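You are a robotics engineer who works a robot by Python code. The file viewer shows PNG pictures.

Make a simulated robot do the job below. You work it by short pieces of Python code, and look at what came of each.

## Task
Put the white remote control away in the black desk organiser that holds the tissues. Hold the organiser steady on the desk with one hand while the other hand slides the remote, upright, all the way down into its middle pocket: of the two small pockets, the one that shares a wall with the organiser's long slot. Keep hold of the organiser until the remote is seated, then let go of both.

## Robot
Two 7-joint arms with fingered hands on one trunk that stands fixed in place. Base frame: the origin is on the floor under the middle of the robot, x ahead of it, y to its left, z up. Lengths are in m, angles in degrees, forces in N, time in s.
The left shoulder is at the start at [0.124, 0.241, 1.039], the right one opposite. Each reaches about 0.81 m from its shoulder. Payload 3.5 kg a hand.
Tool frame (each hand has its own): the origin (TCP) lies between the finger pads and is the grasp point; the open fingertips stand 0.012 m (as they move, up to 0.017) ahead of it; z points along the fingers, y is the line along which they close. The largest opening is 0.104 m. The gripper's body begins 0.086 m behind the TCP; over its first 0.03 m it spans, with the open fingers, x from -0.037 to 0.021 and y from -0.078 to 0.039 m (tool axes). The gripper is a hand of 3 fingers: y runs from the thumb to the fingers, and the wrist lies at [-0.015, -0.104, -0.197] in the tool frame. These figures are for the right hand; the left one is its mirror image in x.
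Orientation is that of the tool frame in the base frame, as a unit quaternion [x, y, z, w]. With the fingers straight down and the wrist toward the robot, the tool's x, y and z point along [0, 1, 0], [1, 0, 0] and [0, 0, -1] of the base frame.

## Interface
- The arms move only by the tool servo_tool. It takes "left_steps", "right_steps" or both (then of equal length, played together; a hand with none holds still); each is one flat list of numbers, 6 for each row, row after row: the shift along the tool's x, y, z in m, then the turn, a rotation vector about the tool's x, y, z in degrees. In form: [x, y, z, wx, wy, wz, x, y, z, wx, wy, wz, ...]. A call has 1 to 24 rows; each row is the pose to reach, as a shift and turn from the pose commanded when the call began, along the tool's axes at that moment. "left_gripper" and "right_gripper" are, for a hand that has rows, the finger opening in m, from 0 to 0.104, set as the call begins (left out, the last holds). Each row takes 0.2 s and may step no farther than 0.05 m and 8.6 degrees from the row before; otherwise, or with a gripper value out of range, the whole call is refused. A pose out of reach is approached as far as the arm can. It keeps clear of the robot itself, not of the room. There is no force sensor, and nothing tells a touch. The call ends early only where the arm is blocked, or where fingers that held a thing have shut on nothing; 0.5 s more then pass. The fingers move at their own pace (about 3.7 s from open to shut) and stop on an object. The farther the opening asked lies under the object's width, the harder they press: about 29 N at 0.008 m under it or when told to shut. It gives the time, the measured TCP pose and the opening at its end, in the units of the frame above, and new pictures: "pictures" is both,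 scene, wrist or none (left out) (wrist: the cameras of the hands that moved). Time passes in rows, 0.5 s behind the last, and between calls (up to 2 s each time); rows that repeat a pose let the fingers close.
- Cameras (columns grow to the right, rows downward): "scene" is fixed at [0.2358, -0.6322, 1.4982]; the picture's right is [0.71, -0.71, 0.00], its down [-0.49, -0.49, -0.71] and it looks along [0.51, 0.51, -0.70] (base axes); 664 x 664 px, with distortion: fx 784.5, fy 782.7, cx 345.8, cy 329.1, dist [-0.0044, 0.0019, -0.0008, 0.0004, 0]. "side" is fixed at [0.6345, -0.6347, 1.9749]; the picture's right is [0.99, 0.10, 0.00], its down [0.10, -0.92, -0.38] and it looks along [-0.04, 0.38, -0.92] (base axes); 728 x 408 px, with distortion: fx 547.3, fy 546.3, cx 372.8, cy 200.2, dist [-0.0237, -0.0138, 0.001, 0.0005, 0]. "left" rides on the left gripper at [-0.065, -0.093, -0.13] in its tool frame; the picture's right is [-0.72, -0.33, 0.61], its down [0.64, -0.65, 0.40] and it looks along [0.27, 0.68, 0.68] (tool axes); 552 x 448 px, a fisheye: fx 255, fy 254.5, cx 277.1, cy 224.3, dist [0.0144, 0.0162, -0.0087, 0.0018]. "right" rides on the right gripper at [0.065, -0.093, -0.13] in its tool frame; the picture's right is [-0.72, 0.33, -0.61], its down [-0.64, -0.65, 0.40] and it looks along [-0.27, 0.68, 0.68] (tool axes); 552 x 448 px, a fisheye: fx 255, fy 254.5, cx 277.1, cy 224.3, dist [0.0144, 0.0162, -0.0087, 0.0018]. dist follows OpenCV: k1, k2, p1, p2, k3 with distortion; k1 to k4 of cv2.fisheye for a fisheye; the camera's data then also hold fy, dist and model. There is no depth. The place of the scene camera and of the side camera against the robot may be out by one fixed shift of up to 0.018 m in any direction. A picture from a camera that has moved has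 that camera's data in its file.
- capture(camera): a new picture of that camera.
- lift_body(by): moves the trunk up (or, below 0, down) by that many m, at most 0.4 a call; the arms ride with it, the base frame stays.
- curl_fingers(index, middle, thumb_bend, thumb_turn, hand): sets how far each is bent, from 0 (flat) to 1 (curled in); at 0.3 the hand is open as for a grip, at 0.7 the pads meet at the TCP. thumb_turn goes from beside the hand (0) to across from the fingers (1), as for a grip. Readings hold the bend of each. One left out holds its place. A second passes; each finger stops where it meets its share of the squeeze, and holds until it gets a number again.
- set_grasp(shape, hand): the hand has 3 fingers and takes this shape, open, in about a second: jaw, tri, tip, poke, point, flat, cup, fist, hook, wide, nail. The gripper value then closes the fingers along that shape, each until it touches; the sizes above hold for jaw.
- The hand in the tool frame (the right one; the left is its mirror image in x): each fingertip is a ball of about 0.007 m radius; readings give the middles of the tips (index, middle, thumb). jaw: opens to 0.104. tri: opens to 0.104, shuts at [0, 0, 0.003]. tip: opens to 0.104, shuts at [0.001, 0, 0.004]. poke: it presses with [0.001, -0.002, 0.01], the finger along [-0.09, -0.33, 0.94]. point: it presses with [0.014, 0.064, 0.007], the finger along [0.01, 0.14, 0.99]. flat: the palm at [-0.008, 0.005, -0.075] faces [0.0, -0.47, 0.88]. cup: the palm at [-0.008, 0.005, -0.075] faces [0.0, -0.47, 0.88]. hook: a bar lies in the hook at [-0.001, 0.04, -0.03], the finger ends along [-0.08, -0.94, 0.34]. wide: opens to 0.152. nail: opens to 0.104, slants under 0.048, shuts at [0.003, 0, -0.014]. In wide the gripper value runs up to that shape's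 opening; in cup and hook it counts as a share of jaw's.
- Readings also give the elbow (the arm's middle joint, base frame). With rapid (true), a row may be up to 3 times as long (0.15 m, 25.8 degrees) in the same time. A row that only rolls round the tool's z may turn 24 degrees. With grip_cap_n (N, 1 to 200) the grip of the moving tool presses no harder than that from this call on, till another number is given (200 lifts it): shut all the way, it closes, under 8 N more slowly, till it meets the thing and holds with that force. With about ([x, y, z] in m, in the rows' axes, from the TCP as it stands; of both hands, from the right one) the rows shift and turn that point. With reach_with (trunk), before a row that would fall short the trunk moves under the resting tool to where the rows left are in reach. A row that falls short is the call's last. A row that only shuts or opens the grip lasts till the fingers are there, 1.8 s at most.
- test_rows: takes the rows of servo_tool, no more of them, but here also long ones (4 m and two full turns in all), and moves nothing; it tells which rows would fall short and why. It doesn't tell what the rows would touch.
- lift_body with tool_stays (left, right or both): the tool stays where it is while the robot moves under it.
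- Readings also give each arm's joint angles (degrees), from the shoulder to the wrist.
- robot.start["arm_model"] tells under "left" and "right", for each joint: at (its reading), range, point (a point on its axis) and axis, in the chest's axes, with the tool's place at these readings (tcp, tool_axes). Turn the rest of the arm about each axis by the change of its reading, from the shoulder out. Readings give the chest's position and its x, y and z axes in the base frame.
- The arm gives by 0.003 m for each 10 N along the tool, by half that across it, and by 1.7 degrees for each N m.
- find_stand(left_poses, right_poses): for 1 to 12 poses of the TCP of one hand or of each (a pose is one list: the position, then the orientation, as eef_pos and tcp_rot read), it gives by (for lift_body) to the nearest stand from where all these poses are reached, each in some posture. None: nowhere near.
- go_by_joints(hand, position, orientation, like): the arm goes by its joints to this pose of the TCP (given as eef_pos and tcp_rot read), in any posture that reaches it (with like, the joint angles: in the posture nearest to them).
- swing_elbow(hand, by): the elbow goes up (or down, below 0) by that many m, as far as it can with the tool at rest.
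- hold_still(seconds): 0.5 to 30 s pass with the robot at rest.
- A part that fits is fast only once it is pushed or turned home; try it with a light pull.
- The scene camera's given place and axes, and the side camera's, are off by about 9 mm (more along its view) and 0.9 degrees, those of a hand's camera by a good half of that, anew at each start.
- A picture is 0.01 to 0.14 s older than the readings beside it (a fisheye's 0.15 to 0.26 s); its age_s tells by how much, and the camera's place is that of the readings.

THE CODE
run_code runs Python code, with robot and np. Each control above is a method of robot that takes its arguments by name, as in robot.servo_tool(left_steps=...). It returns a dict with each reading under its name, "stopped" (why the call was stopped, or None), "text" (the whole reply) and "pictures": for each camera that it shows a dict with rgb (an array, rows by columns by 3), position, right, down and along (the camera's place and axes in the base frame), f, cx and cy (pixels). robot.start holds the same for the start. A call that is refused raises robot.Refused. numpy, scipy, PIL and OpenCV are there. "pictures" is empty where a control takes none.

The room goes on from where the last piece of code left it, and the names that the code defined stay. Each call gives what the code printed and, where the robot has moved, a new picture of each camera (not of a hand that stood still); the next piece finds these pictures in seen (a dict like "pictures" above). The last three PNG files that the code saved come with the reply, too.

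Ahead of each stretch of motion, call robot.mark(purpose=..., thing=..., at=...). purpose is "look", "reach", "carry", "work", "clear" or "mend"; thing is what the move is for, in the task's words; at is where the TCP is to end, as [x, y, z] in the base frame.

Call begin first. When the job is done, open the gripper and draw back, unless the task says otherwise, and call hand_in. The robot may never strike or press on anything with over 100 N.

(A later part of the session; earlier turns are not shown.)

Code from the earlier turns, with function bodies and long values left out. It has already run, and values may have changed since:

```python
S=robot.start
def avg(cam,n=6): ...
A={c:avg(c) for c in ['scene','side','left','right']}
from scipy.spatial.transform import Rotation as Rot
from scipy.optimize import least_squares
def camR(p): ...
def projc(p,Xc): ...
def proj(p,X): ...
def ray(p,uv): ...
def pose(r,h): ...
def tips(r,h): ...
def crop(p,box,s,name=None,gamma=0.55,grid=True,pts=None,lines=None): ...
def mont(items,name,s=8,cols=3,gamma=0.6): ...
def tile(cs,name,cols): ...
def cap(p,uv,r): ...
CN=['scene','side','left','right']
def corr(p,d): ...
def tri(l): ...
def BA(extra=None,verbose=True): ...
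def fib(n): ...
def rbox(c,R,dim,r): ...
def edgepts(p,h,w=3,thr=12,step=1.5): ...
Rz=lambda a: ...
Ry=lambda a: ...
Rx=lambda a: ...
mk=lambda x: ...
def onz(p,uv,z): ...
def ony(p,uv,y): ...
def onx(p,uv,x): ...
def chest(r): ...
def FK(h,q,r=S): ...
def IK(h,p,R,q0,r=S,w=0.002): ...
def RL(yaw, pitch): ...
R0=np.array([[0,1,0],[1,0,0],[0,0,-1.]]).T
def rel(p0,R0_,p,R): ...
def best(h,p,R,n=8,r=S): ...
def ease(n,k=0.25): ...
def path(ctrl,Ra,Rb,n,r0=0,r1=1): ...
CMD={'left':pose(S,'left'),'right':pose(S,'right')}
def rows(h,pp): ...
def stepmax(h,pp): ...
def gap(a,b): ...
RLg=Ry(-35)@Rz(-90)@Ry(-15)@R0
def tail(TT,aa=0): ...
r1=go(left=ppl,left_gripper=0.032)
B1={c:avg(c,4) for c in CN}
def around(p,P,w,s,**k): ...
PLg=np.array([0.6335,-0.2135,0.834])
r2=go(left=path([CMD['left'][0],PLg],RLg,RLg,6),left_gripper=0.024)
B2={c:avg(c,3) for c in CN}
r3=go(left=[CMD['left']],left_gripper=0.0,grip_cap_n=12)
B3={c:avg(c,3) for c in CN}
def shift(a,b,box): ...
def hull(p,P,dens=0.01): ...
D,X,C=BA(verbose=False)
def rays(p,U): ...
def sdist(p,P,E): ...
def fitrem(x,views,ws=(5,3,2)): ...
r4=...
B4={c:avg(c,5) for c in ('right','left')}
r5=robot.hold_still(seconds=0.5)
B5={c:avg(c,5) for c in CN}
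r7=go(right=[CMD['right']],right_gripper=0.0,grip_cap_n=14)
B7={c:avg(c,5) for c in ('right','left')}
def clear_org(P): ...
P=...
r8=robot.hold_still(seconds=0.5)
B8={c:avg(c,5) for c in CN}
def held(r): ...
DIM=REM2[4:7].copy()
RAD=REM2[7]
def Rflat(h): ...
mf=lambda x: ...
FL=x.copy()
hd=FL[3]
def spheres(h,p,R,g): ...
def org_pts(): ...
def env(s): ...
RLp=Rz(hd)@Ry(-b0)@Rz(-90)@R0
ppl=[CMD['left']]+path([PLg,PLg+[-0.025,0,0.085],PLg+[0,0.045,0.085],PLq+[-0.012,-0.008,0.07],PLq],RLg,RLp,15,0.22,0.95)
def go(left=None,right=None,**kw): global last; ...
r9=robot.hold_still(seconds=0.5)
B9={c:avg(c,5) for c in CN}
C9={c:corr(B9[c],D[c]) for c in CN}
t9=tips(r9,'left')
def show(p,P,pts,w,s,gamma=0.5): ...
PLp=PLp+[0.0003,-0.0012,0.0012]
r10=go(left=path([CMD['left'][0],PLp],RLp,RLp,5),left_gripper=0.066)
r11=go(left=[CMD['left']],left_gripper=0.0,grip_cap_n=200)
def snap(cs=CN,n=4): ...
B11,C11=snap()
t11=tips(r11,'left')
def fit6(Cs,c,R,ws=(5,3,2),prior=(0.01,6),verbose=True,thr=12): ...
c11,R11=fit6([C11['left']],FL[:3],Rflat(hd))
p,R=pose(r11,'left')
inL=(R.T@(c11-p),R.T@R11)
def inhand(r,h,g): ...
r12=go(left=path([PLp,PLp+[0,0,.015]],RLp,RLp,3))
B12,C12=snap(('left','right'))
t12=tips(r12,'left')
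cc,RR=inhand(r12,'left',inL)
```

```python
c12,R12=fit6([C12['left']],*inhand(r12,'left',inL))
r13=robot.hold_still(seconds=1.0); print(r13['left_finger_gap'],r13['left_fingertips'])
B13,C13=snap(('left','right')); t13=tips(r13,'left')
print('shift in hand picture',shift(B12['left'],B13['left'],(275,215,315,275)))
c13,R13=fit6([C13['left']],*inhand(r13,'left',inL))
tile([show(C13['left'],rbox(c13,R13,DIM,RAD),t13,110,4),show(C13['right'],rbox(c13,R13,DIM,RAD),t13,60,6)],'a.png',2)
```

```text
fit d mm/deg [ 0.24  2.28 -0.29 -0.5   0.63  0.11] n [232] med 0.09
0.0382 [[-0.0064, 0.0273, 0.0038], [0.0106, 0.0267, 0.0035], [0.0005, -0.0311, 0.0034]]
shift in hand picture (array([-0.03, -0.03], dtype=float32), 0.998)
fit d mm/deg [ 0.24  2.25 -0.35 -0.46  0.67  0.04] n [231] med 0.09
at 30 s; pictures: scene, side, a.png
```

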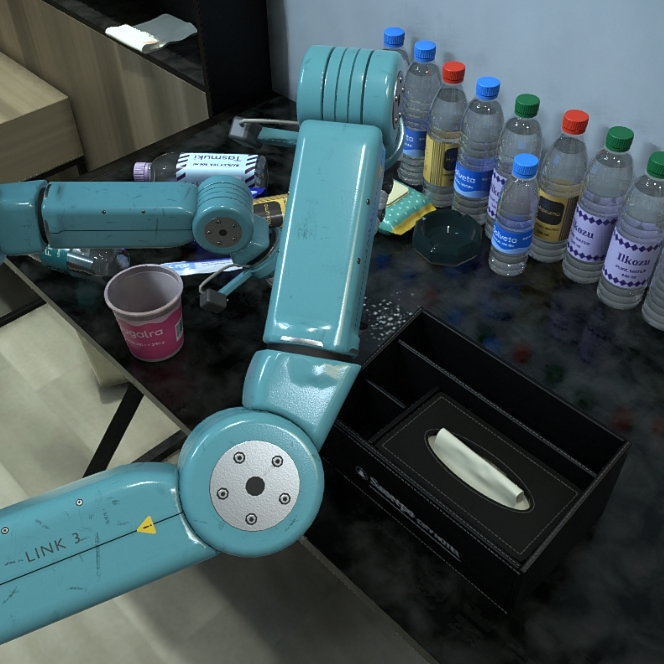

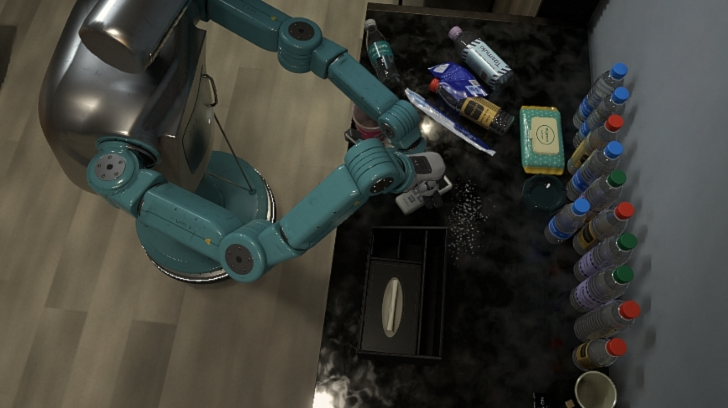

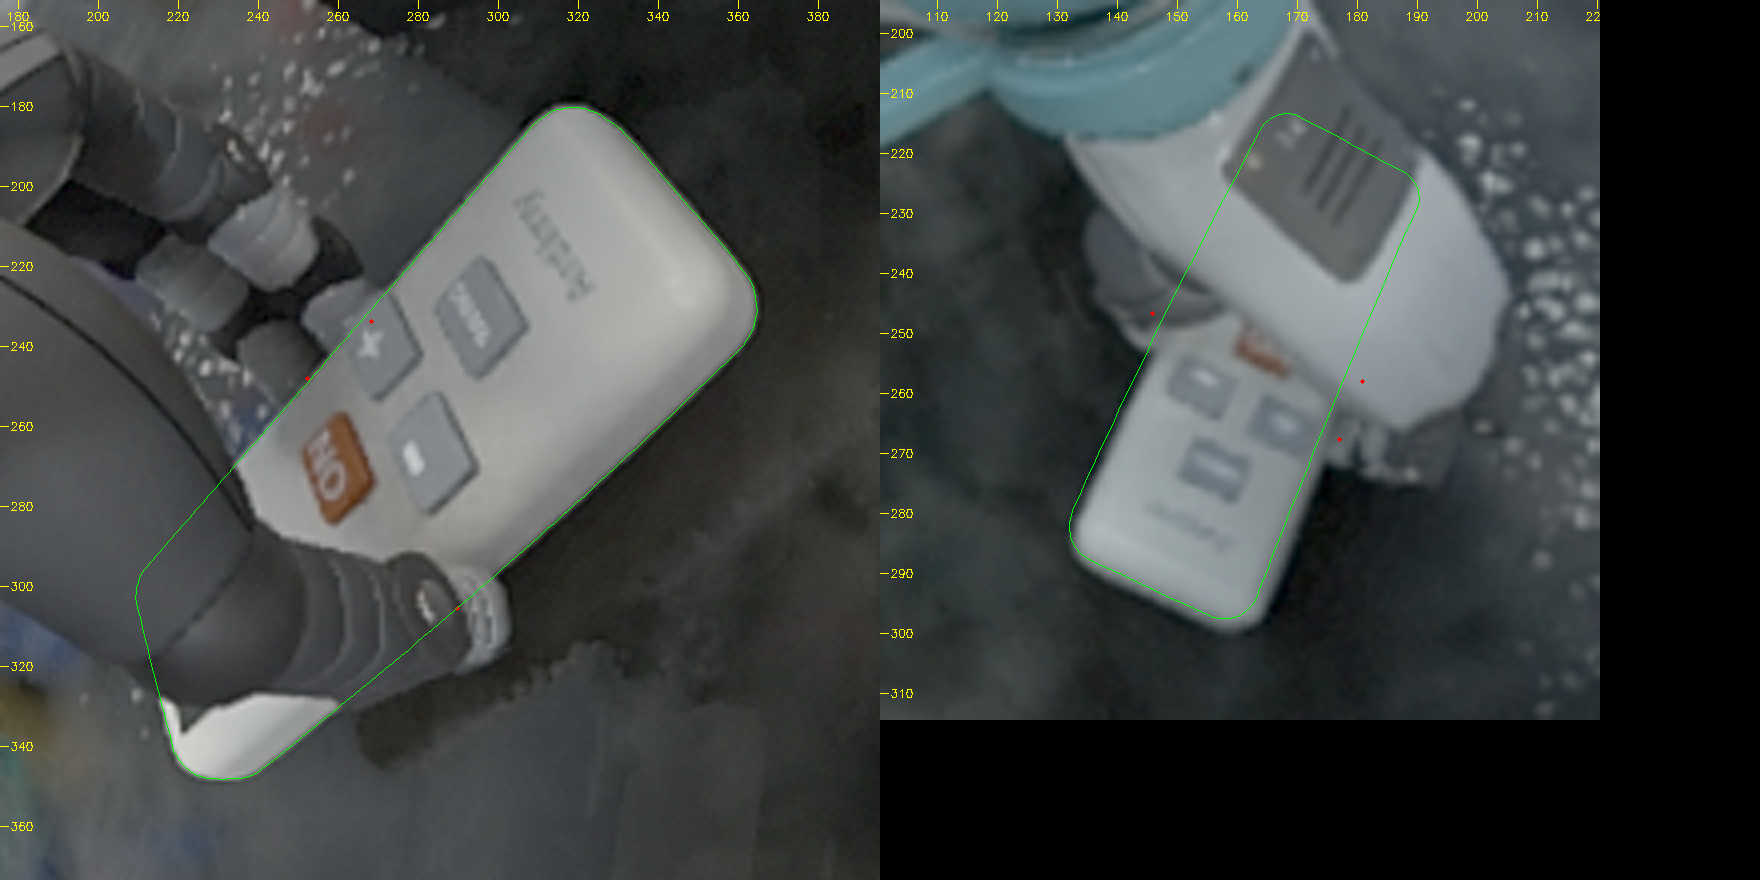

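```python
def mount(r,p,h):
    tp,tR=pose(r,h); return tR.T@(p['position']-tp),tR.T@camR(p)
MT={}
for h in('left','right'):
    L=[mount(r,B[h],h) for r,B in((S,A),(r1,B1),(r2,B2),(r3,B3),(r4,B4),(r5,B5),(r7,B7),(r8,B8),(r9,B9),(r11,B11),(r13,B13))]
    mp=np.mean([l[0] for l in L],0); mR=Rot.from_matrix([l[1] for l in L]).mean().as_matrix(); MT[h]=(mp,mR)
    print(h,mp,'sd mm',np.std([l[0] for l in L],0)*1000,'sd deg',np.degrees(np.std([Rot.from_matrix(mR.T@l[1]).as_rotvec() for l in L],0)))
p,R=pose(r13,'left'); inL=((R.T@(c13-p)+inL[0])/2,R.T@R13)
RLh=Rz(-90)@inL[1].T; PH=np.array([0.668,-0.138,0.895])
p0=CMD['left'][0]; n=17
ppl=path([p0,p0+[-0.005,-0.003,0.05],PH+[0.012,0.012,-0.02],PH],RLp,RLh,n,0.03,1)
cH=PH+RLh@inL[0]; print('remote centre',cH,'top',cH[2]+DIM[2]/2)
RRq=Rx(2)@R0
PRh=np.r_[cH[:2],cH[2]+DIM[2]/2+0.035]
q0=CMD['right'][0]
ppr=path([q0,q0+[0,0.02,0.01],PRh+[0,0,0.03],PRh],CMD['right'][1],RRq,n,0,0.85)
print(stepmax('left',ppl),stepmax('right',ppr))
G=np.array([[a,b,c] for a in np.linspace(-.025,.025,5) for b in(-.011,.011) for c in np.linspace(-.069,.069,15)])
def remsph(c,R): return c+G@R.T,np.zeros(len(G))
for i,((p,R),b) in enumerate(zip(ppl,ppr)):
    s=spheres('left',p,R,.045); sr=spheres('right',*b,min(.046,.0056*(i+1))); rm=remsph(p+R@inL[0],R@inL[1]); print(p.round(3),env(s),env(rm),gap(s,sr)[0],gap(rm,sr)[0])
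print(robot.test_rows(left_steps=rows('left',ppl+[ppl[-1]]),right_steps=rows('right',ppr+[(PRh-[0,0,0.058],RRq)]))['text'])
for depth in(0.018,0.022,0.026):
    print('depth',depth,'handover',gap(spheres('left',PH,RLh,.045),spheres('right',PRh-[0,0,.035+depth],RRq,.04)))
    for xr in(.684,.688):
        for g in(.017,.032):
            s=spheres('right',np.array([xr,-.2495,.8925-depth]),RRq,g); print('   ',xr,g,env(s)[0],gap(spheres('left',PLg,RLg,.003),s),gap(spheres('left',PLg+[-.004,0,0],RLg,.003),s))
```

```text
left [-0.0645 -0.0934 -0.1306] sd mm [0.6094 0.44   0.2928] sd deg [0.0646 0.0557 0.0673]
right [ 0.0649 -0.0941 -0.1291] sd mm [0.8319 0.5823 1.0362] sd deg [0.0519 0.0304 0.1193]
remote centre [ 0.6719 -0.1358  0.8994] top 0.9681453496070271
(np.float64(0.009), np.float64(7.2)) (np.float64(0.005), np.float64(2.2))
[ 0.71  -0.098  0.782] (0.065, 0.093, 0.021) (0.055, 0.155, 0.016) 0.104 0.227
[ 0.709 -0.099  0.787] (0.064, 0.095, 0.026) (0.055, 0.154, 0.02) 0.101 0.224
[ 0.708 -0.1    0.794] (0.062, 0.095, 0.032) (0.056, 0.153, 0.021) 0.099 0.221
[ 0.706 -0.101  0.803] (0.059, 0.093, 0.04) (0.056, 0.152, 0.022) 0.099 0.212
[ 0.704 -0.103  0.812] (0.056, 0.091, 0.048) (0.056, 0.151, 0.024) 0.097 0.198
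[ 0.702 -0.105  0.821] (0.053, 0.089, 0.057) (0.056, 0.15, 0.026) 0.092 0.18
[ 0.699 -0.108  0.829] (0.05, 0.086, 0.065) (0.056, 0.149, 0.028) 0.089 0.159
[ 0.696 -0.11   0.838] (0.047, 0.084, 0.074) (0.056, 0.149, 0.031) 0.086 0.138
[ 0.693 -0.113  0.846] (0.044, 0.081, 0.081) (0.056, 0.15, 0.035) 0.086 0.119
[ 0.689 -0.117  0.854] (0.041, 0.078, 0.073) (0.055, 0.151, 0.04) 0.087 0.1
[ 0.686 -0.12   0.862] (0.04, 0.075, 0.065) (0.055, 0.152, 0.045) 0.09 0.083
[ 0.682 -0.124  0.87 ] (0.039, 0.072, 0.057) (0.054, 0.153, 0.052) 0.092 0.067
[ 0.678 -0.128  0.877] (0.038, 0.068, 0.051) (0.054, 0.155, 0.059) 0.094 0.054
[ 0.674 -0.132  0.884] (0.037, 0.063, 0.045) (0.053, 0.156, 0.067) 0.095 0.045
[ 0.671 -0.135  0.89 ] (0.037, 0.057, 0.042) (0.052, 0.158, 0.074) 0.092 0.035
[ 0.669 -0.137  0.894] (0.037, 0.054, 0.04) (0.051, 0.16, 0.079) 0.088 0.031
[ 0.668 -0.138  0.895] (0.037, 0.053, 0.04) (0.051, 0.16, 0.08) 0.087 0.03
every row is in reach
left fingertips at the last pose, as now bent (base frame): [[0.674, -0.165, 0.889], [0.671, -0.165, 0.906], [0.671, -0.107, 0.896]]
right fingertips at the last pose, as now bent (base frame): [[0.677, -0.13, 0.941], [0.675, -0.147, 0.941], [0.667, -0.137, 0.942]]
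depth 0.018 handover (np.float64(0.04), 3, 3)
    0.684 0.017 0.009 (np.float64(0.024), 4, 7) (np.float64(0.027), 4, 7)
    0.684 0.032 0.003 (np.float64(0.02), 4, 6) (np.float64(0.023), 4, 6)
    0.688 0.017 0.005 (np.float64(0.027), 4, 7) (np.float64(0.03), 4, 7)
    0.688 0.032 0.001 (np.float64(0.023), 4, 6) (np.float64(0.026), 4, 7)
depth 0.022 handover (np.float64(0.037), 3, 3)
    0.684 0.017 0.007 (np.float64(0.022), 4, 7) (np.float64(0.025), 4, 7)
    0.684 0.032 0.0 (np.float64(0.018), 4, 7) (np.float64(0.021), 4, 7)
    0.688 0.017 0.003 (np.float64(0.025), 4, 7) (np.float64(0.028), 4, 7)
    0.688 0.032 -0.003 (np.float64(0.021), 4, 7) (np.float64(0.024), 4, 7)
depth 0.026 handover (np.float64(0.035), 3, 3)
    0.684 0.017 0.004 (np.float64(0.02), 4, 7) (np.float64(0.023), 4, 7)
    0.684 0.032 -0.002 (np.float64(0.016), 4, 7) (np.float64(0.019), 4, 7)
    0.688 0.017 0.001 (np.float64(0.023), 4, 7) (np.float64(0.025), 9, 11)
    0.688 0.032 -0.005 (np.float64(0.019), 4, 7) (np.float64(0.022), 4, 7)
at 30 s; pictures: scene, side
```

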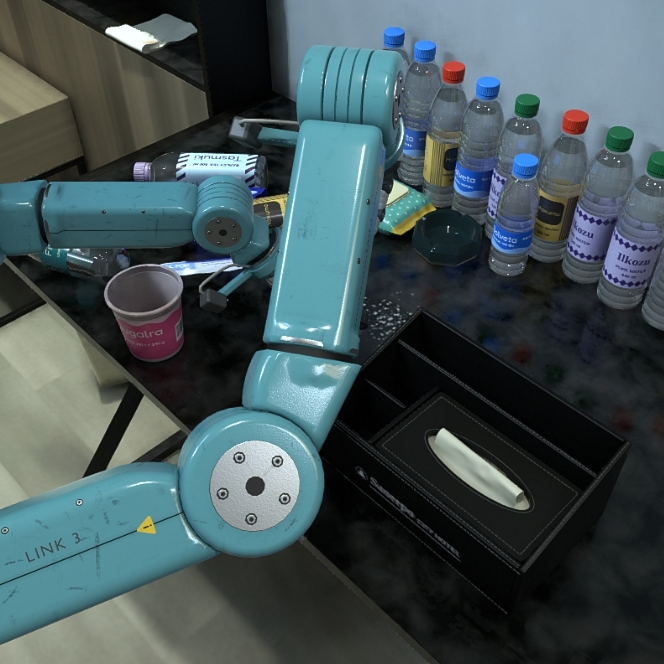

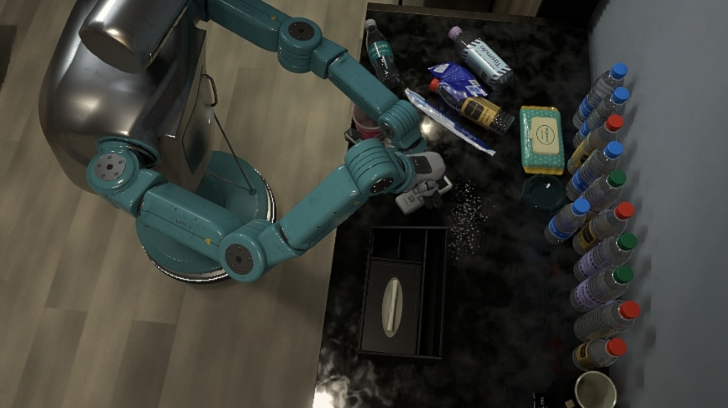

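```python
robot.mark(purpose='mend',thing='white remote control',at=PH.tolist())
r14=go(left=ppl,right=ppr,right_gripper=0.044)
r14=robot.hold_still(seconds=0.5)
B14,C14=snap(); t14=np.r_[tips(r14,'left'),tips(r14,'right')]; print(t14,pose(r14,'right')[0])
print('shift in hand picture',shift(B13['left'],B14['left'],(275,215,315,275)))
c14,R14=fit6([C14['left'],C14['right']],*inhand(r14,'left',inL)); print(c14,np.degrees(Rot.from_matrix(R14@Rz(90)).as_rotvec()),'top',c14+R14[:,2]*DIM[2]/2)
P=rbox(c14,R14,DIM,RAD)
tile([show(C14['left'],P,t14,110,4),show(C14['right'],P,t14,70,6)],'a.png',2)
```

```text
t 34.3 stopped None
left [ 0.6687 -0.1376  0.8954] err mm [0.7 0.4 0.4] deg [0.06 0.04 0.19] q [98.6, 1.0, -110.8, 83.7, -31.3, -55.5, 25.9]
right [ 0.6712 -0.1369  1.003 ] err mm [-0.7 -1.1 -0.1] deg [-0.38 -0.    0.16] q [103.9, 21.4, -52.0, 80.7, 50.7, -99.8, 43.9]
  left 0.0383 [0.54, 0.55, 0.55, 0.99] [[-0.0064, 0.0273, 0.0038], [0.0106, 0.0267, 0.0035], [-0.0018, -0.0308, 0.0023]]
  right 0.0432 [0.53, 0.53, 0.54, 1.0] [[0.0061, 0.0287, 0.0045], [-0.0111, 0.0296, 0.0031], [0.0003, -0.03, 0.0031]]
[[ 0.6739 -0.1649  0.8896]
 [ 0.671  -0.1645  0.9064]
 [ 0.6709 -0.1069  0.8946]
 [ 0.7    -0.1306  0.9988]
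 [ 0.7009 -0.1478  0.9997]
 [ 0.6413 -0.1366  1.    ]] [ 0.6713 -0.1369  1.0031]
Traceback (most recent call last):
  File "code31", line 6, in <module>
    print('shift in hand picture',shift(B13['left'],B14['left'],(275,215,315,275)))
                                  ~~~~~^^^^^^^^^^^^^^^^^^^^^^^^^^^^^^^^^^^^^^^^^^^
  File "code16", line 10, in shift
    w=np.eye(2,3,dtype=np.float32); cc,w=cv2.findTransformECC(f(a),f(b),w,cv2.MOTION_TRANSLATION); return w[:,2].round(2),round(cc,3)
                                         ~~~~~~~~~~~~~~~~~~~~^^^^^^^^^^^^^^^^^^^^^^^^^^^^^^^^^^^^
cv2.error: OpenCV(4.12.0) /io/opencv/modules/video/src/ecc.cpp:589: error: (-7:Iterations do not converge) The algorithm stopped before its convergence. The correlation is going to be minimized. Images may be uncorrelated or non-overlapped in function 'findTransformECC'
at 35 s; pictures: scene, right, left, side
```

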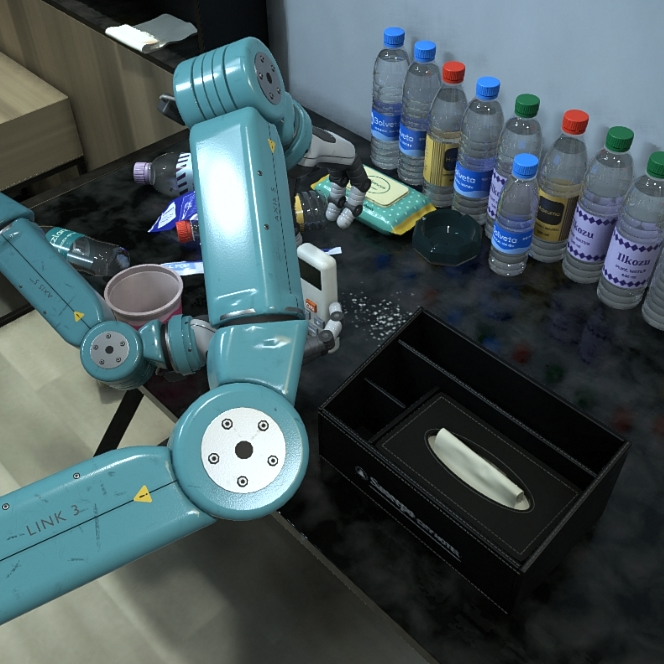

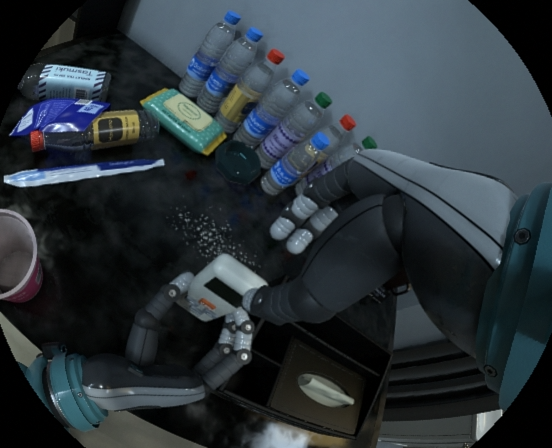

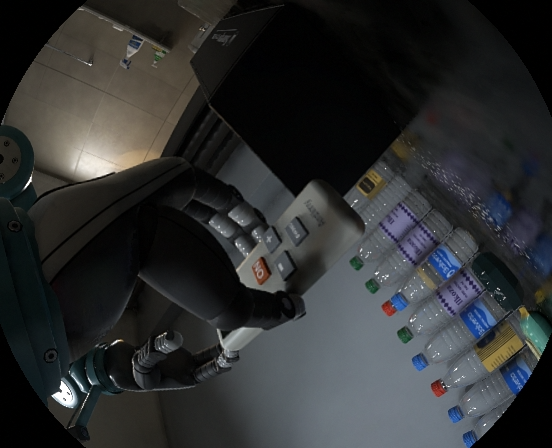

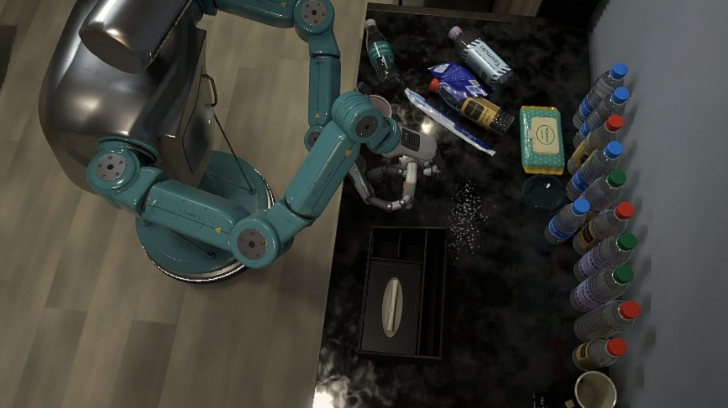

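```python
c14,R14=fit6([C14['scene'],C14['side'],C14['right']],*inhand(r14,'left',inL),ws=(3,2),prior=(0.003,1.5)); print(c14,np.degrees(Rot.from_matrix(R14@Rz(90)).as_rotvec()),'top',c14+R14[:,2]*DIM[2]/2)
cp_,Rp_=inhand(r14,'left',inL); print(cp_,np.degrees(Rot.from_matrix(Rp_@Rz(90)).as_rotvec()))
P=rbox(cp_,Rp_,DIM,RAD)
tile([show(C14['left'],P,t14,100,3),show(C14['right'],P,t14,60,5),show(C14['scene'],P,t14,75,4),show(C14['side'],P,t14,37,8)],'a.png',2)
```

```text
fit d mm/deg [-0.24 -1.57  0.93 -1.66 -0.52 -3.39] n [97, 58, 101] med 0.27
[ 0.6724 -0.1371  0.901 ] [-1.6055 -0.6353 -3.1937] top [ 0.6717 -0.1351  0.9698]
[ 0.6727 -0.1355  0.9001] [ 0.0577 -0.1192  0.1926]
at 35 s; pictures: a.png
```

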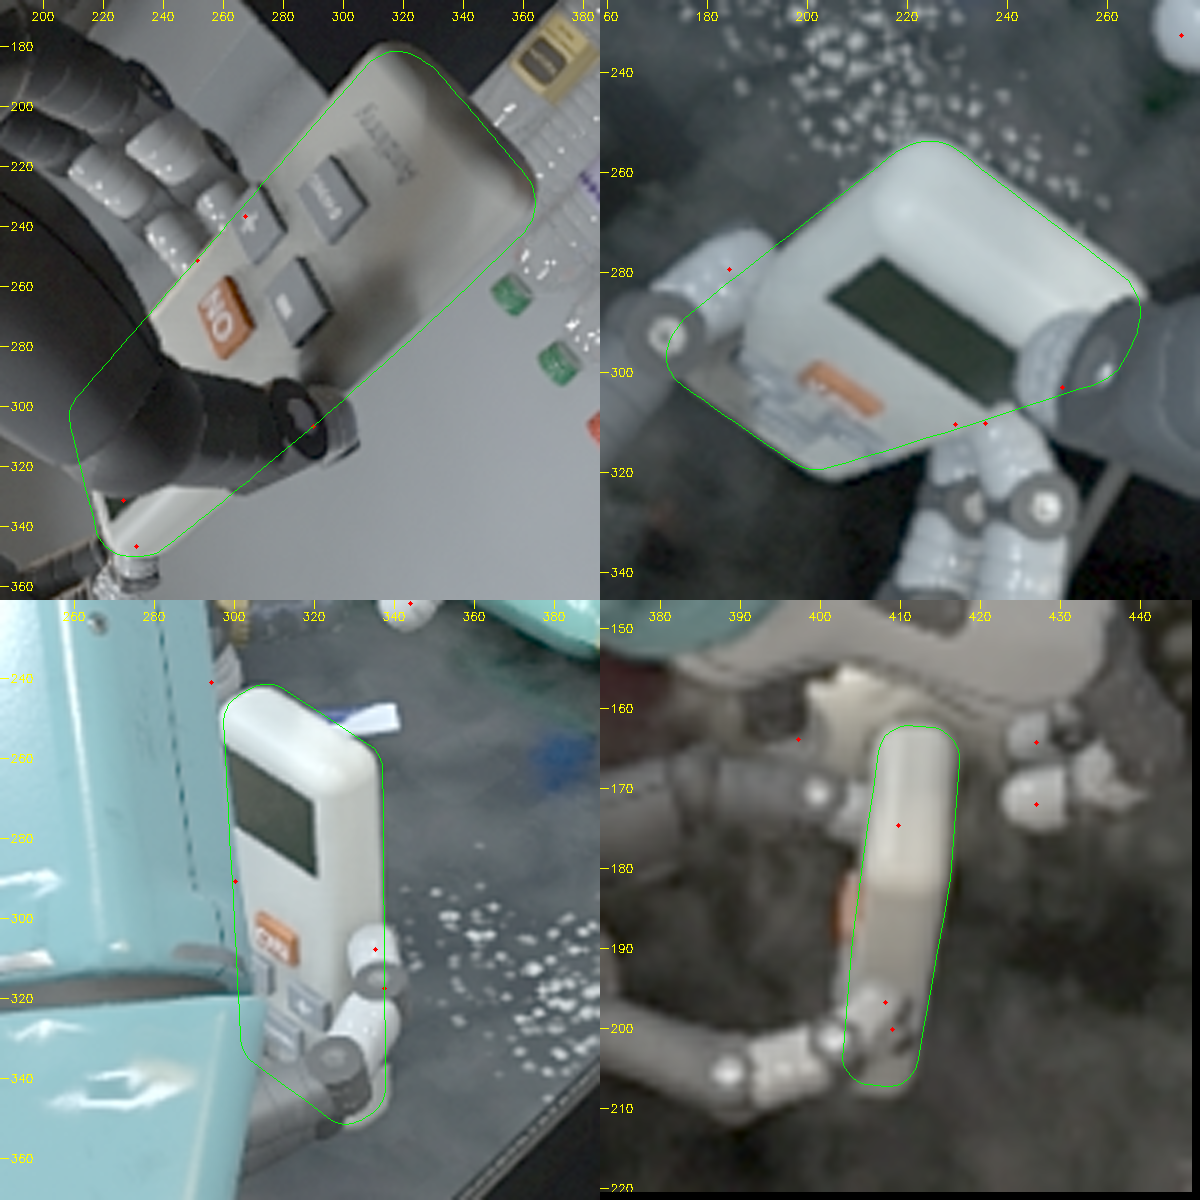

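```python
PRt=np.array([0.6722,-0.1350,0.951])
robot.mark(purpose='mend',thing='white remote control',at=PRt.tolist())
r15=go(right=path([CMD['right'][0],PRt],RRq,RRq,6),right_gripper=0.038)
assert r15['stopped'] is None
r16=go(right=[CMD['right']],right_gripper=0.0,grip_cap_n=200)
B16,C16=snap(); t16=np.r_[tips(r16,'left'),tips(r16,'right')]; print(t16)
tile([show(C16['left'],P,t16,100,3),show(C16['right'],P,t16,75,4),show(C16['scene'],P,t16,75,4),show(C16['side'],P,t16,37,8)],'a.png',2)
```

```text
t 36.3 stopped None
right [ 0.6737 -0.1347  0.9516] err mm [1.5 0.3 0.6] deg [-0.38 -0.    0.16] q [97.2, 23.2, -53.3, 85.4, 47.7, -96.2, 46.2]
  left 0.0377 [0.55, 0.55, 0.55, 1.0] [[-0.0068, 0.0275, 0.0041], [0.0106, 0.0267, 0.0035], [0.0001, -0.0315, 0.0029]]
  right 0.0386 [0.55, 0.56, 0.55, 1.0] [[0.006, 0.0265, 0.0037], [-0.0111, 0.0265, 0.0035], [0.0, -0.0266, 0.0031]]
t 38.2 stopped None
right [ 0.6722 -0.1351  0.9509] err mm [ 0.  -0.1 -0.1] deg [-0.22  0.   -0.16] q [97.2, 23.3, -53.3, 85.4, 47.6, -96.3, 46.3]
  left 0.0377 [0.55, 0.55, 0.55, 1.0] [[-0.0068, 0.0275, 0.0041], [0.0106, 0.0267, 0.0035], [0.0001, -0.0315, 0.0029]]
  right 0.0137 [0.66, 0.66, 0.62, 1.0] [[0.0099, 0.0121, 0.0044], [-0.0105, 0.0126, 0.0027], [0.0016, -0.0174, 0.0034]]
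[[ 0.6729 -0.1659  0.8885]
 [ 0.6697 -0.1654  0.9057]
 [ 0.6698 -0.1071  0.896 ]
 [ 0.6843 -0.1251  0.9468]
 [ 0.6848 -0.1455  0.9479]
 [ 0.6548 -0.1333  0.9476]]
at 38 s; pictures: scene, right, side, a.png
```

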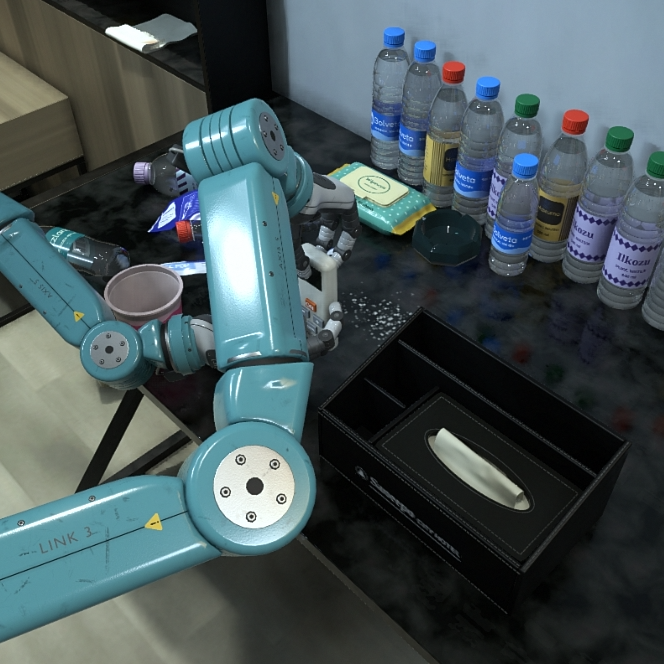

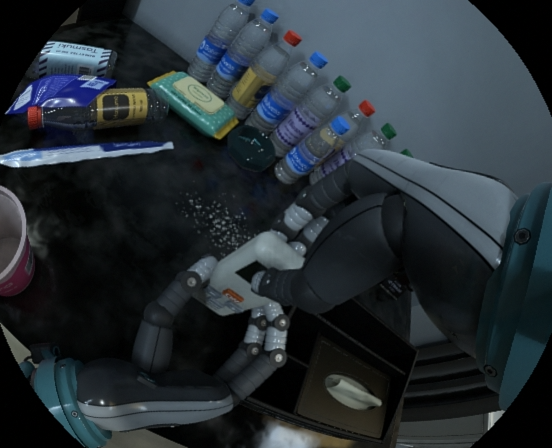

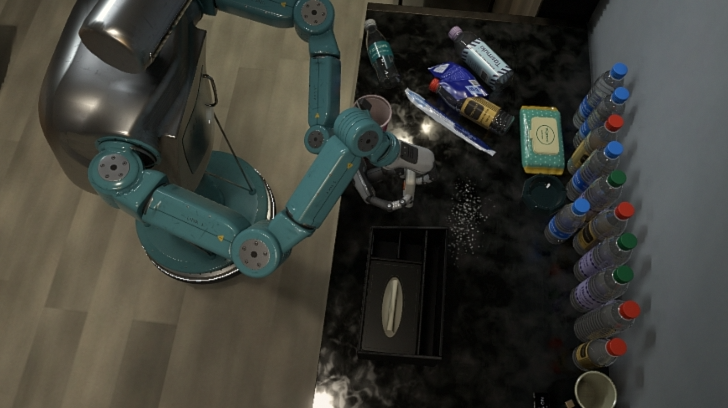

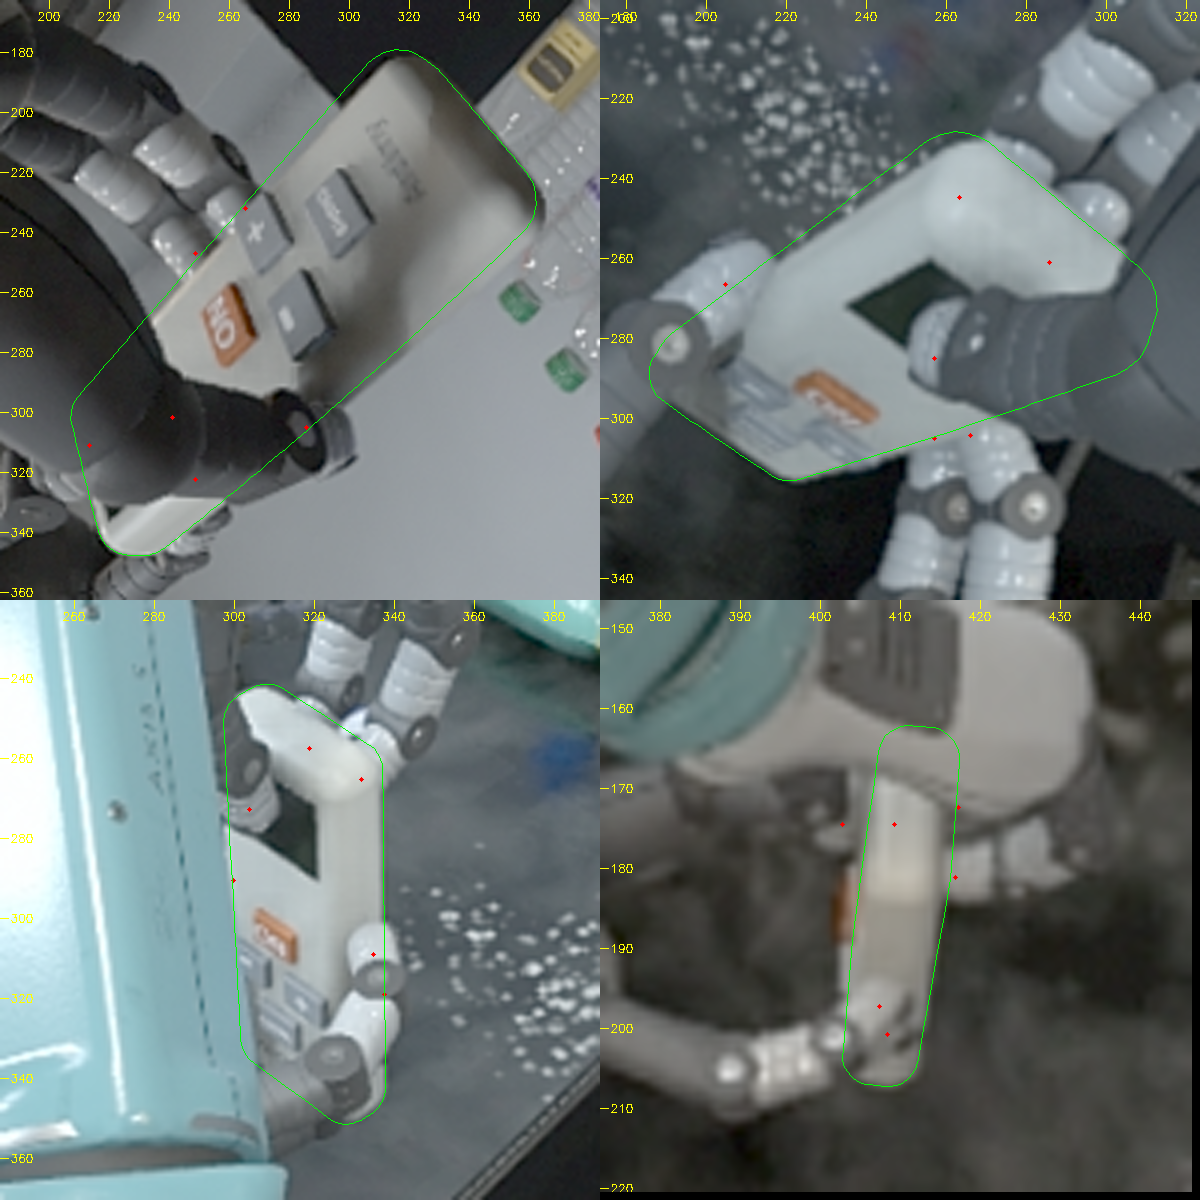

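```python
robot.mark(purpose='mend',thing='white remote control',at=PH.tolist())
r17=go(left=[CMD['left']],left_gripper=0.066)
B17,C17=snap(); t17=np.r_[tips(r17,'left'),tips(r17,'right')]
c17,R17=fit6([C17['scene'],C17['side'],C17['right']],c14,R14,ws=(4,3,2),prior=(0.004,3)); print(c17,np.degrees(Rot.from_matrix(R17@Rz(90)).as_rotvec()),'top',c17+R17[:,2]*DIM[2]/2)
tile([show(C17['left'],P,t17,100,3),show(C17['right'],P,t17,75,4),show(C17['scene'],P,t17,75,4),show(C17['side'],P,t17,37,8)],'a.png',2)
```

```text
t 39.6 stopped None
left [ 0.6672 -0.139   0.8951] err mm [-0.8 -1.   0.1] deg [ 0.14 -0.12  0.12] q [98.7, 1.0, -110.7, 83.8, -31.3, -55.6, 25.8]
  left 0.0652 [0.44, 0.45, 0.46, 1.0] [[-0.0074, 0.0404, 0.0042], [0.0106, 0.0407, 0.0048], [0.0006, -0.0421, 0.0034]]
  right 0.0127 [0.67, 0.65, 0.62, 1.0] [[0.0089, 0.0113, 0.0031], [-0.011, 0.0137, 0.0045], [0.0005, -0.0171, 0.0028]]
fit d mm/deg [ 0.12  1.73  1.68  0.65 -1.46  6.3 ] n [72, 48, 79] med 0.49
[ 0.6726 -0.1353  0.9027] [-0.8829 -2.1616  3.0817] top [ 0.6699 -0.1343  0.9714]
at 40 s; pictures: scene, left, side, a.png
```

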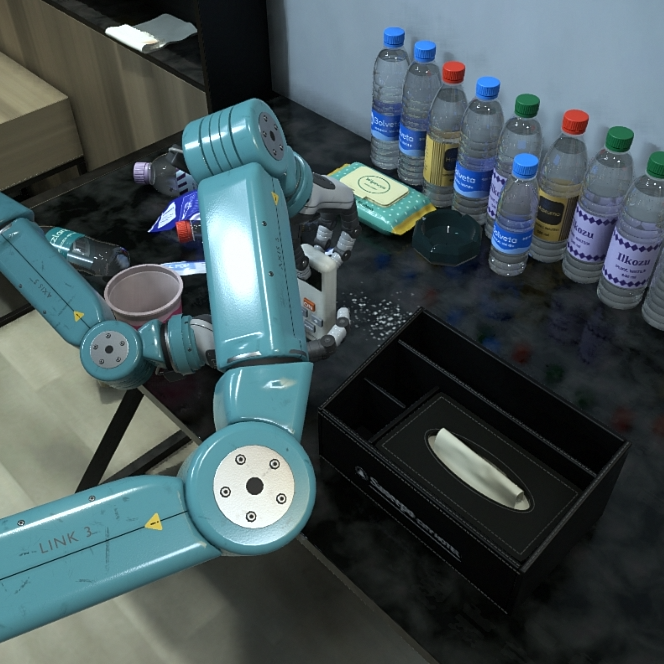

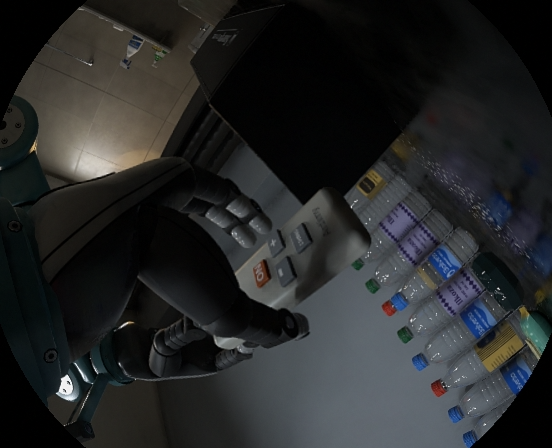

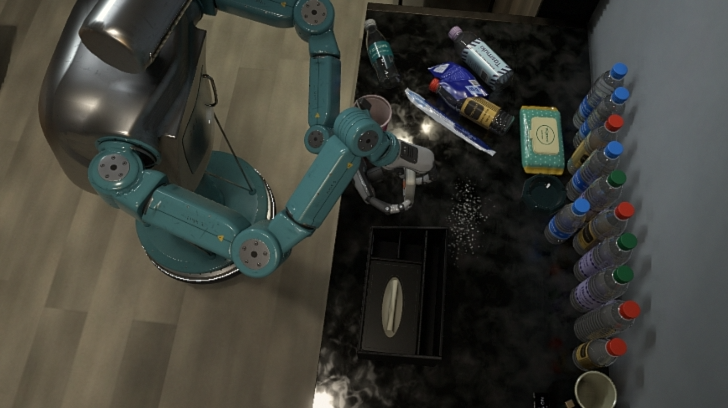

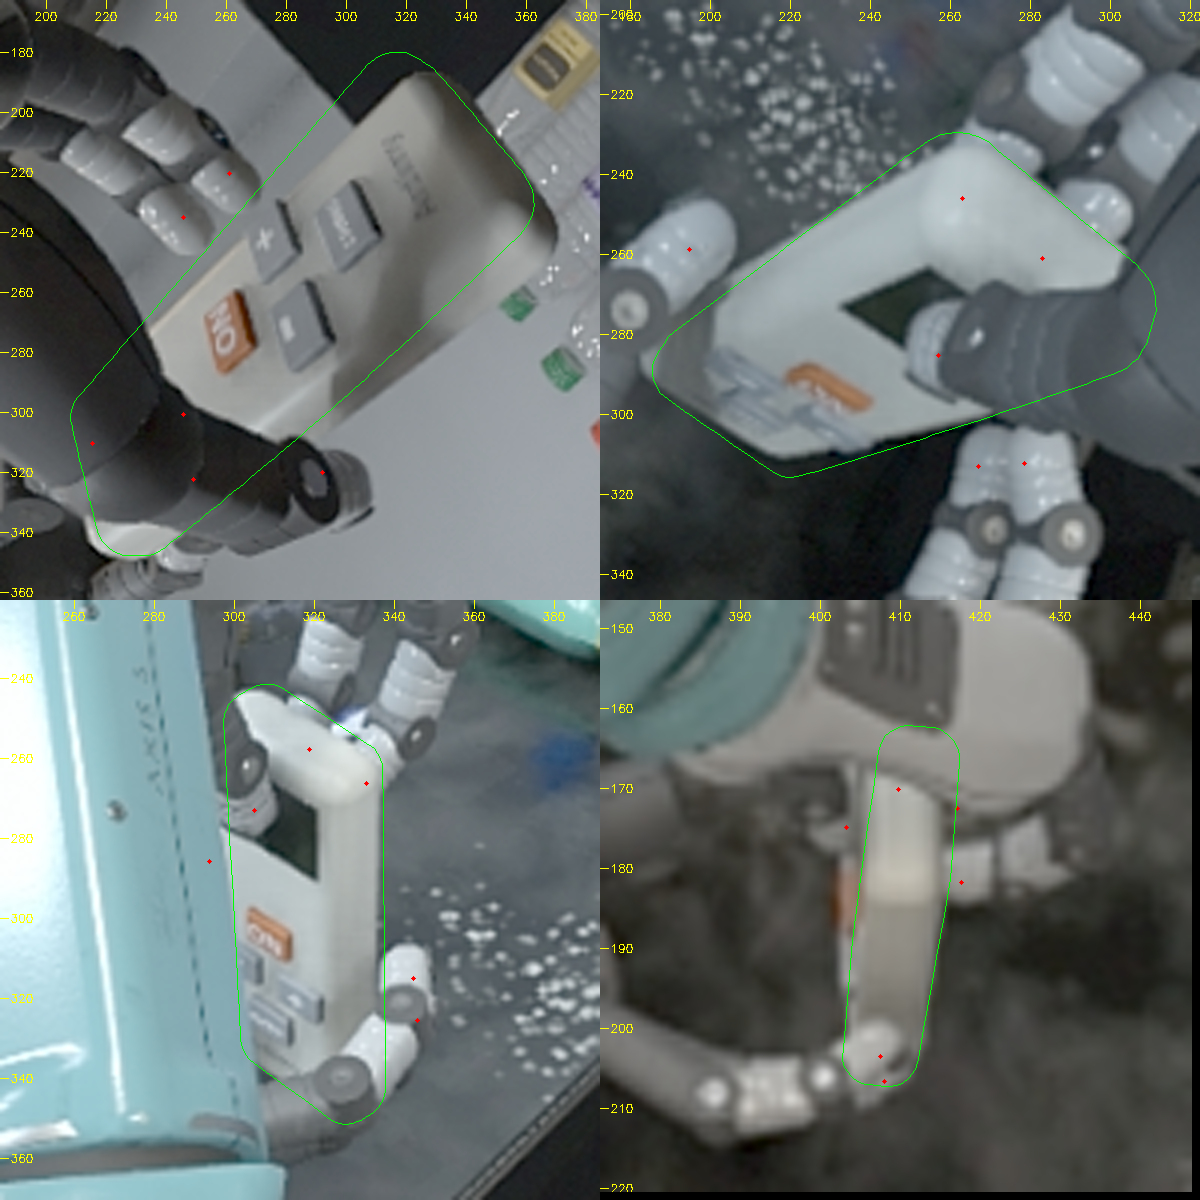

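```python
r18=robot.hold_still(seconds=1.0); print(r18['right_finger_gap'],r18['right_fingertips'])
B18,C18=snap(n=6); t18=np.r_[tips(r18,'left'),tips(r18,'right')]
def tryshift(*a):
    try: return shift(*a)
    except Exception as e: return 'n/a'
print(tryshift(B17['left'],B18['left'],(280,215,320,290)),tryshift(B17['right'],B18['right'],(200,262,245,305)))
crop(C18['right'],(175,220,320,325),7,'a.png',gamma=0.6)
crop(C18['left'],(225,175,385,320),6,'b.png',gamma=0.5)
crop(C18['scene'],(285,235,355,355),8,'c.png',gamma=0.7)
```

```text
0.0126 [[0.0064, 0.0132, 0.0036], [-0.0099, 0.0115, 0.0034], [0.0043, -0.0172, 0.0035]]
(array([-1.27,  0.18], dtype=float32), 0.868) (array([-0.83, -3.13], dtype=float32), 0.832)
at 41 s; pictures: scene, side, a.png, b.png, c.png
```

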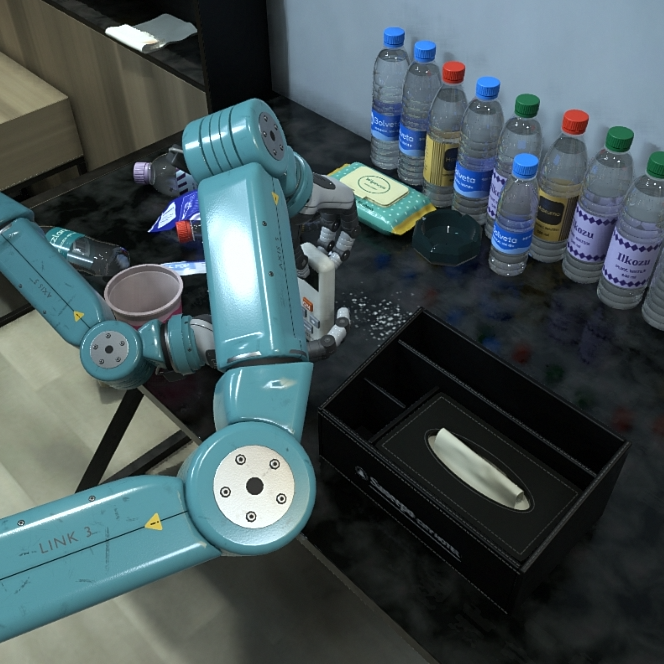

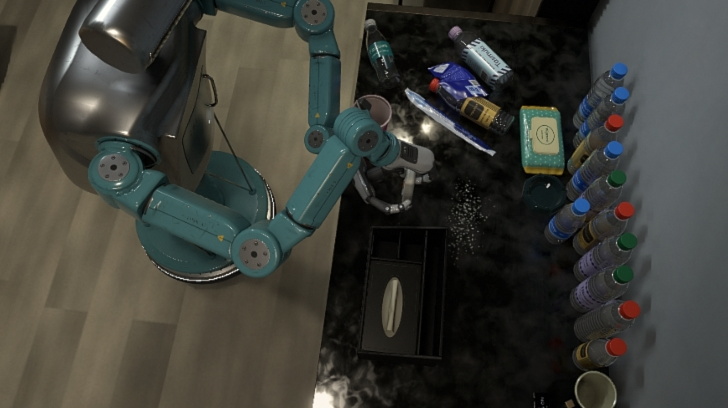

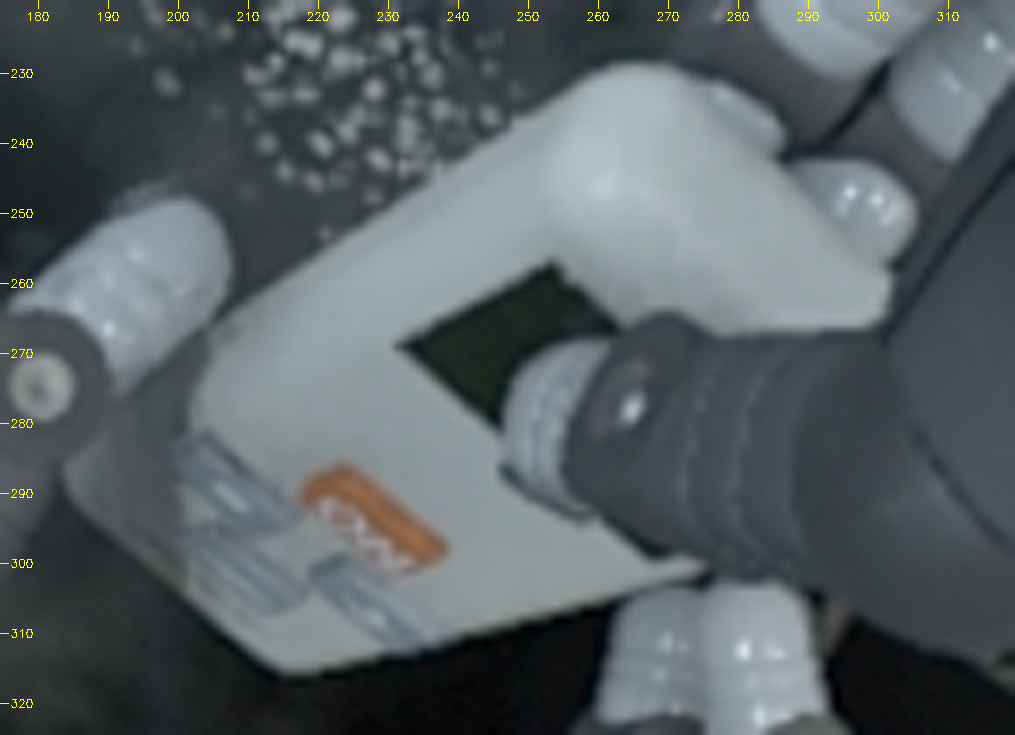

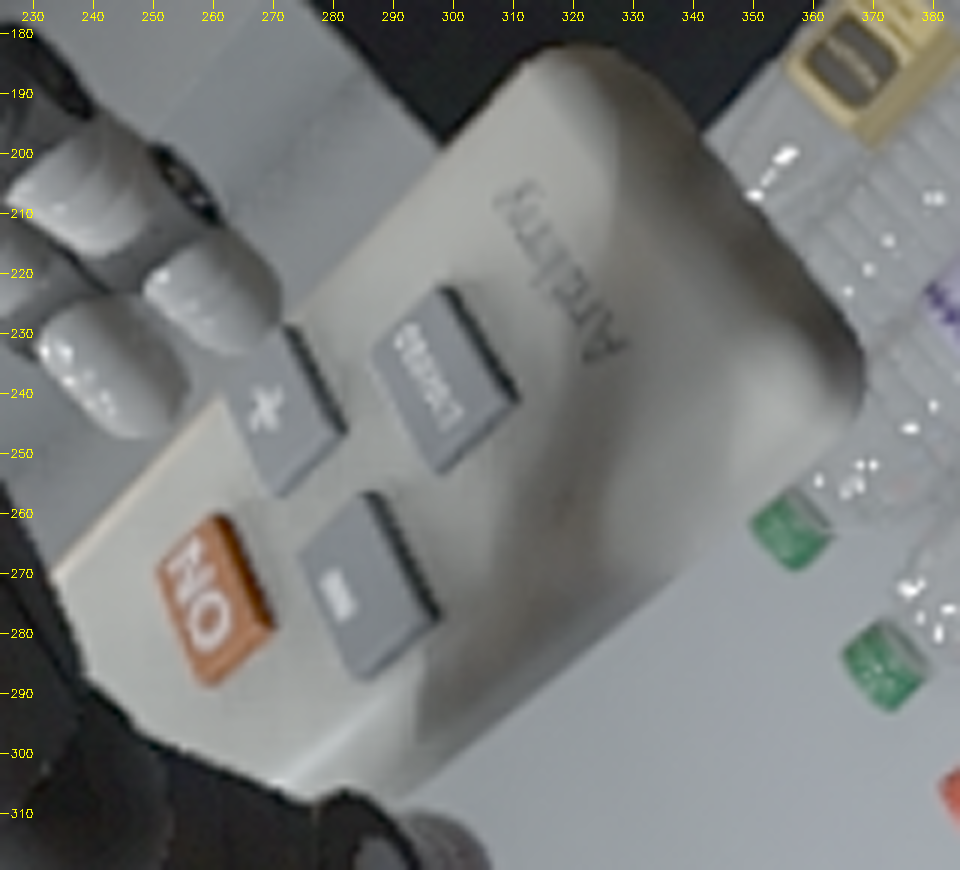

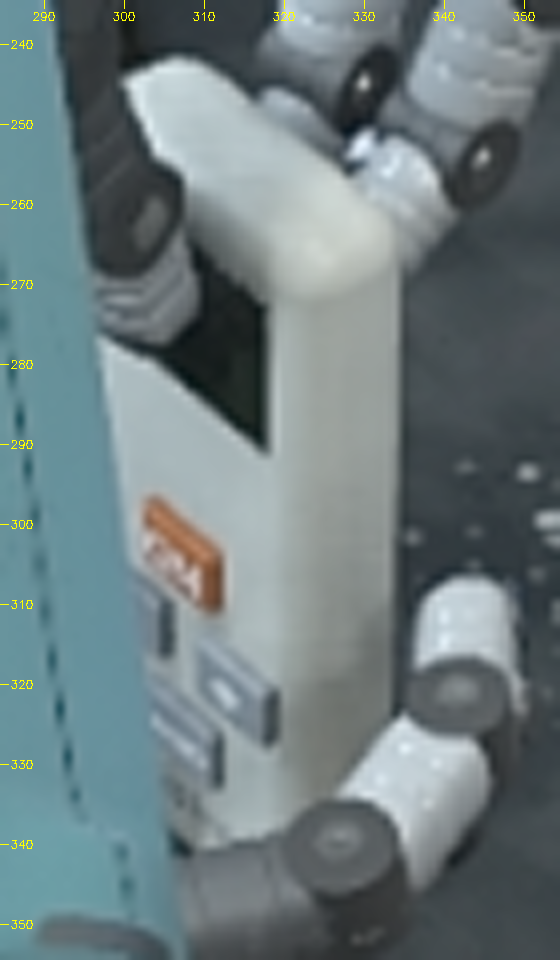

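```python
robot.mark(purpose='mend',thing='white remote control',at=PH.tolist())
r19=go(left=[CMD['left']],right=[CMD['right']],left_gripper=0.041,right_gripper=0.014)
B19,C19=snap(); t19=np.r_[tips(r19,'left'),tips(r19,'right')]
tile([show(C19['left'],P,t19,100,3),show(C19['right'],P,t19,75,4),show(C19['scene'],P,t19,75,4),show(C19['side'],P,t19,37,8)],'a.png',2)
```

```text
t 42.1 stopped None
left [ 0.6669 -0.1391  0.8949] err mm [-1.1 -1.1 -0.1] deg [ 0.14 -0.12  0.12] q [98.6, 1.0, -110.8, 83.8, -31.3, -55.6, 25.8]
right [ 0.673  -0.1345  0.9501] err mm [ 0.8  0.5 -0.9] deg [-0.22 -0.    0.16] q [97.2, 23.2, -53.2, 85.4, 47.7, -96.2, 46.3]
  left 0.042 [0.52, 0.52, 0.55, 1.0] [[-0.0062, 0.0309, 0.0038], [0.0103, 0.0293, 0.0042], [-0.0002, -0.0291, 0.0031]]
  right 0.0145 [0.65, 0.65, 0.63, 1.0] [[0.0051, 0.0132, 0.004], [-0.0113, 0.0134, 0.0041], [0.0011, -0.0191, 0.0031]]
at 42 s; pictures: scene, left, side, a.png
```

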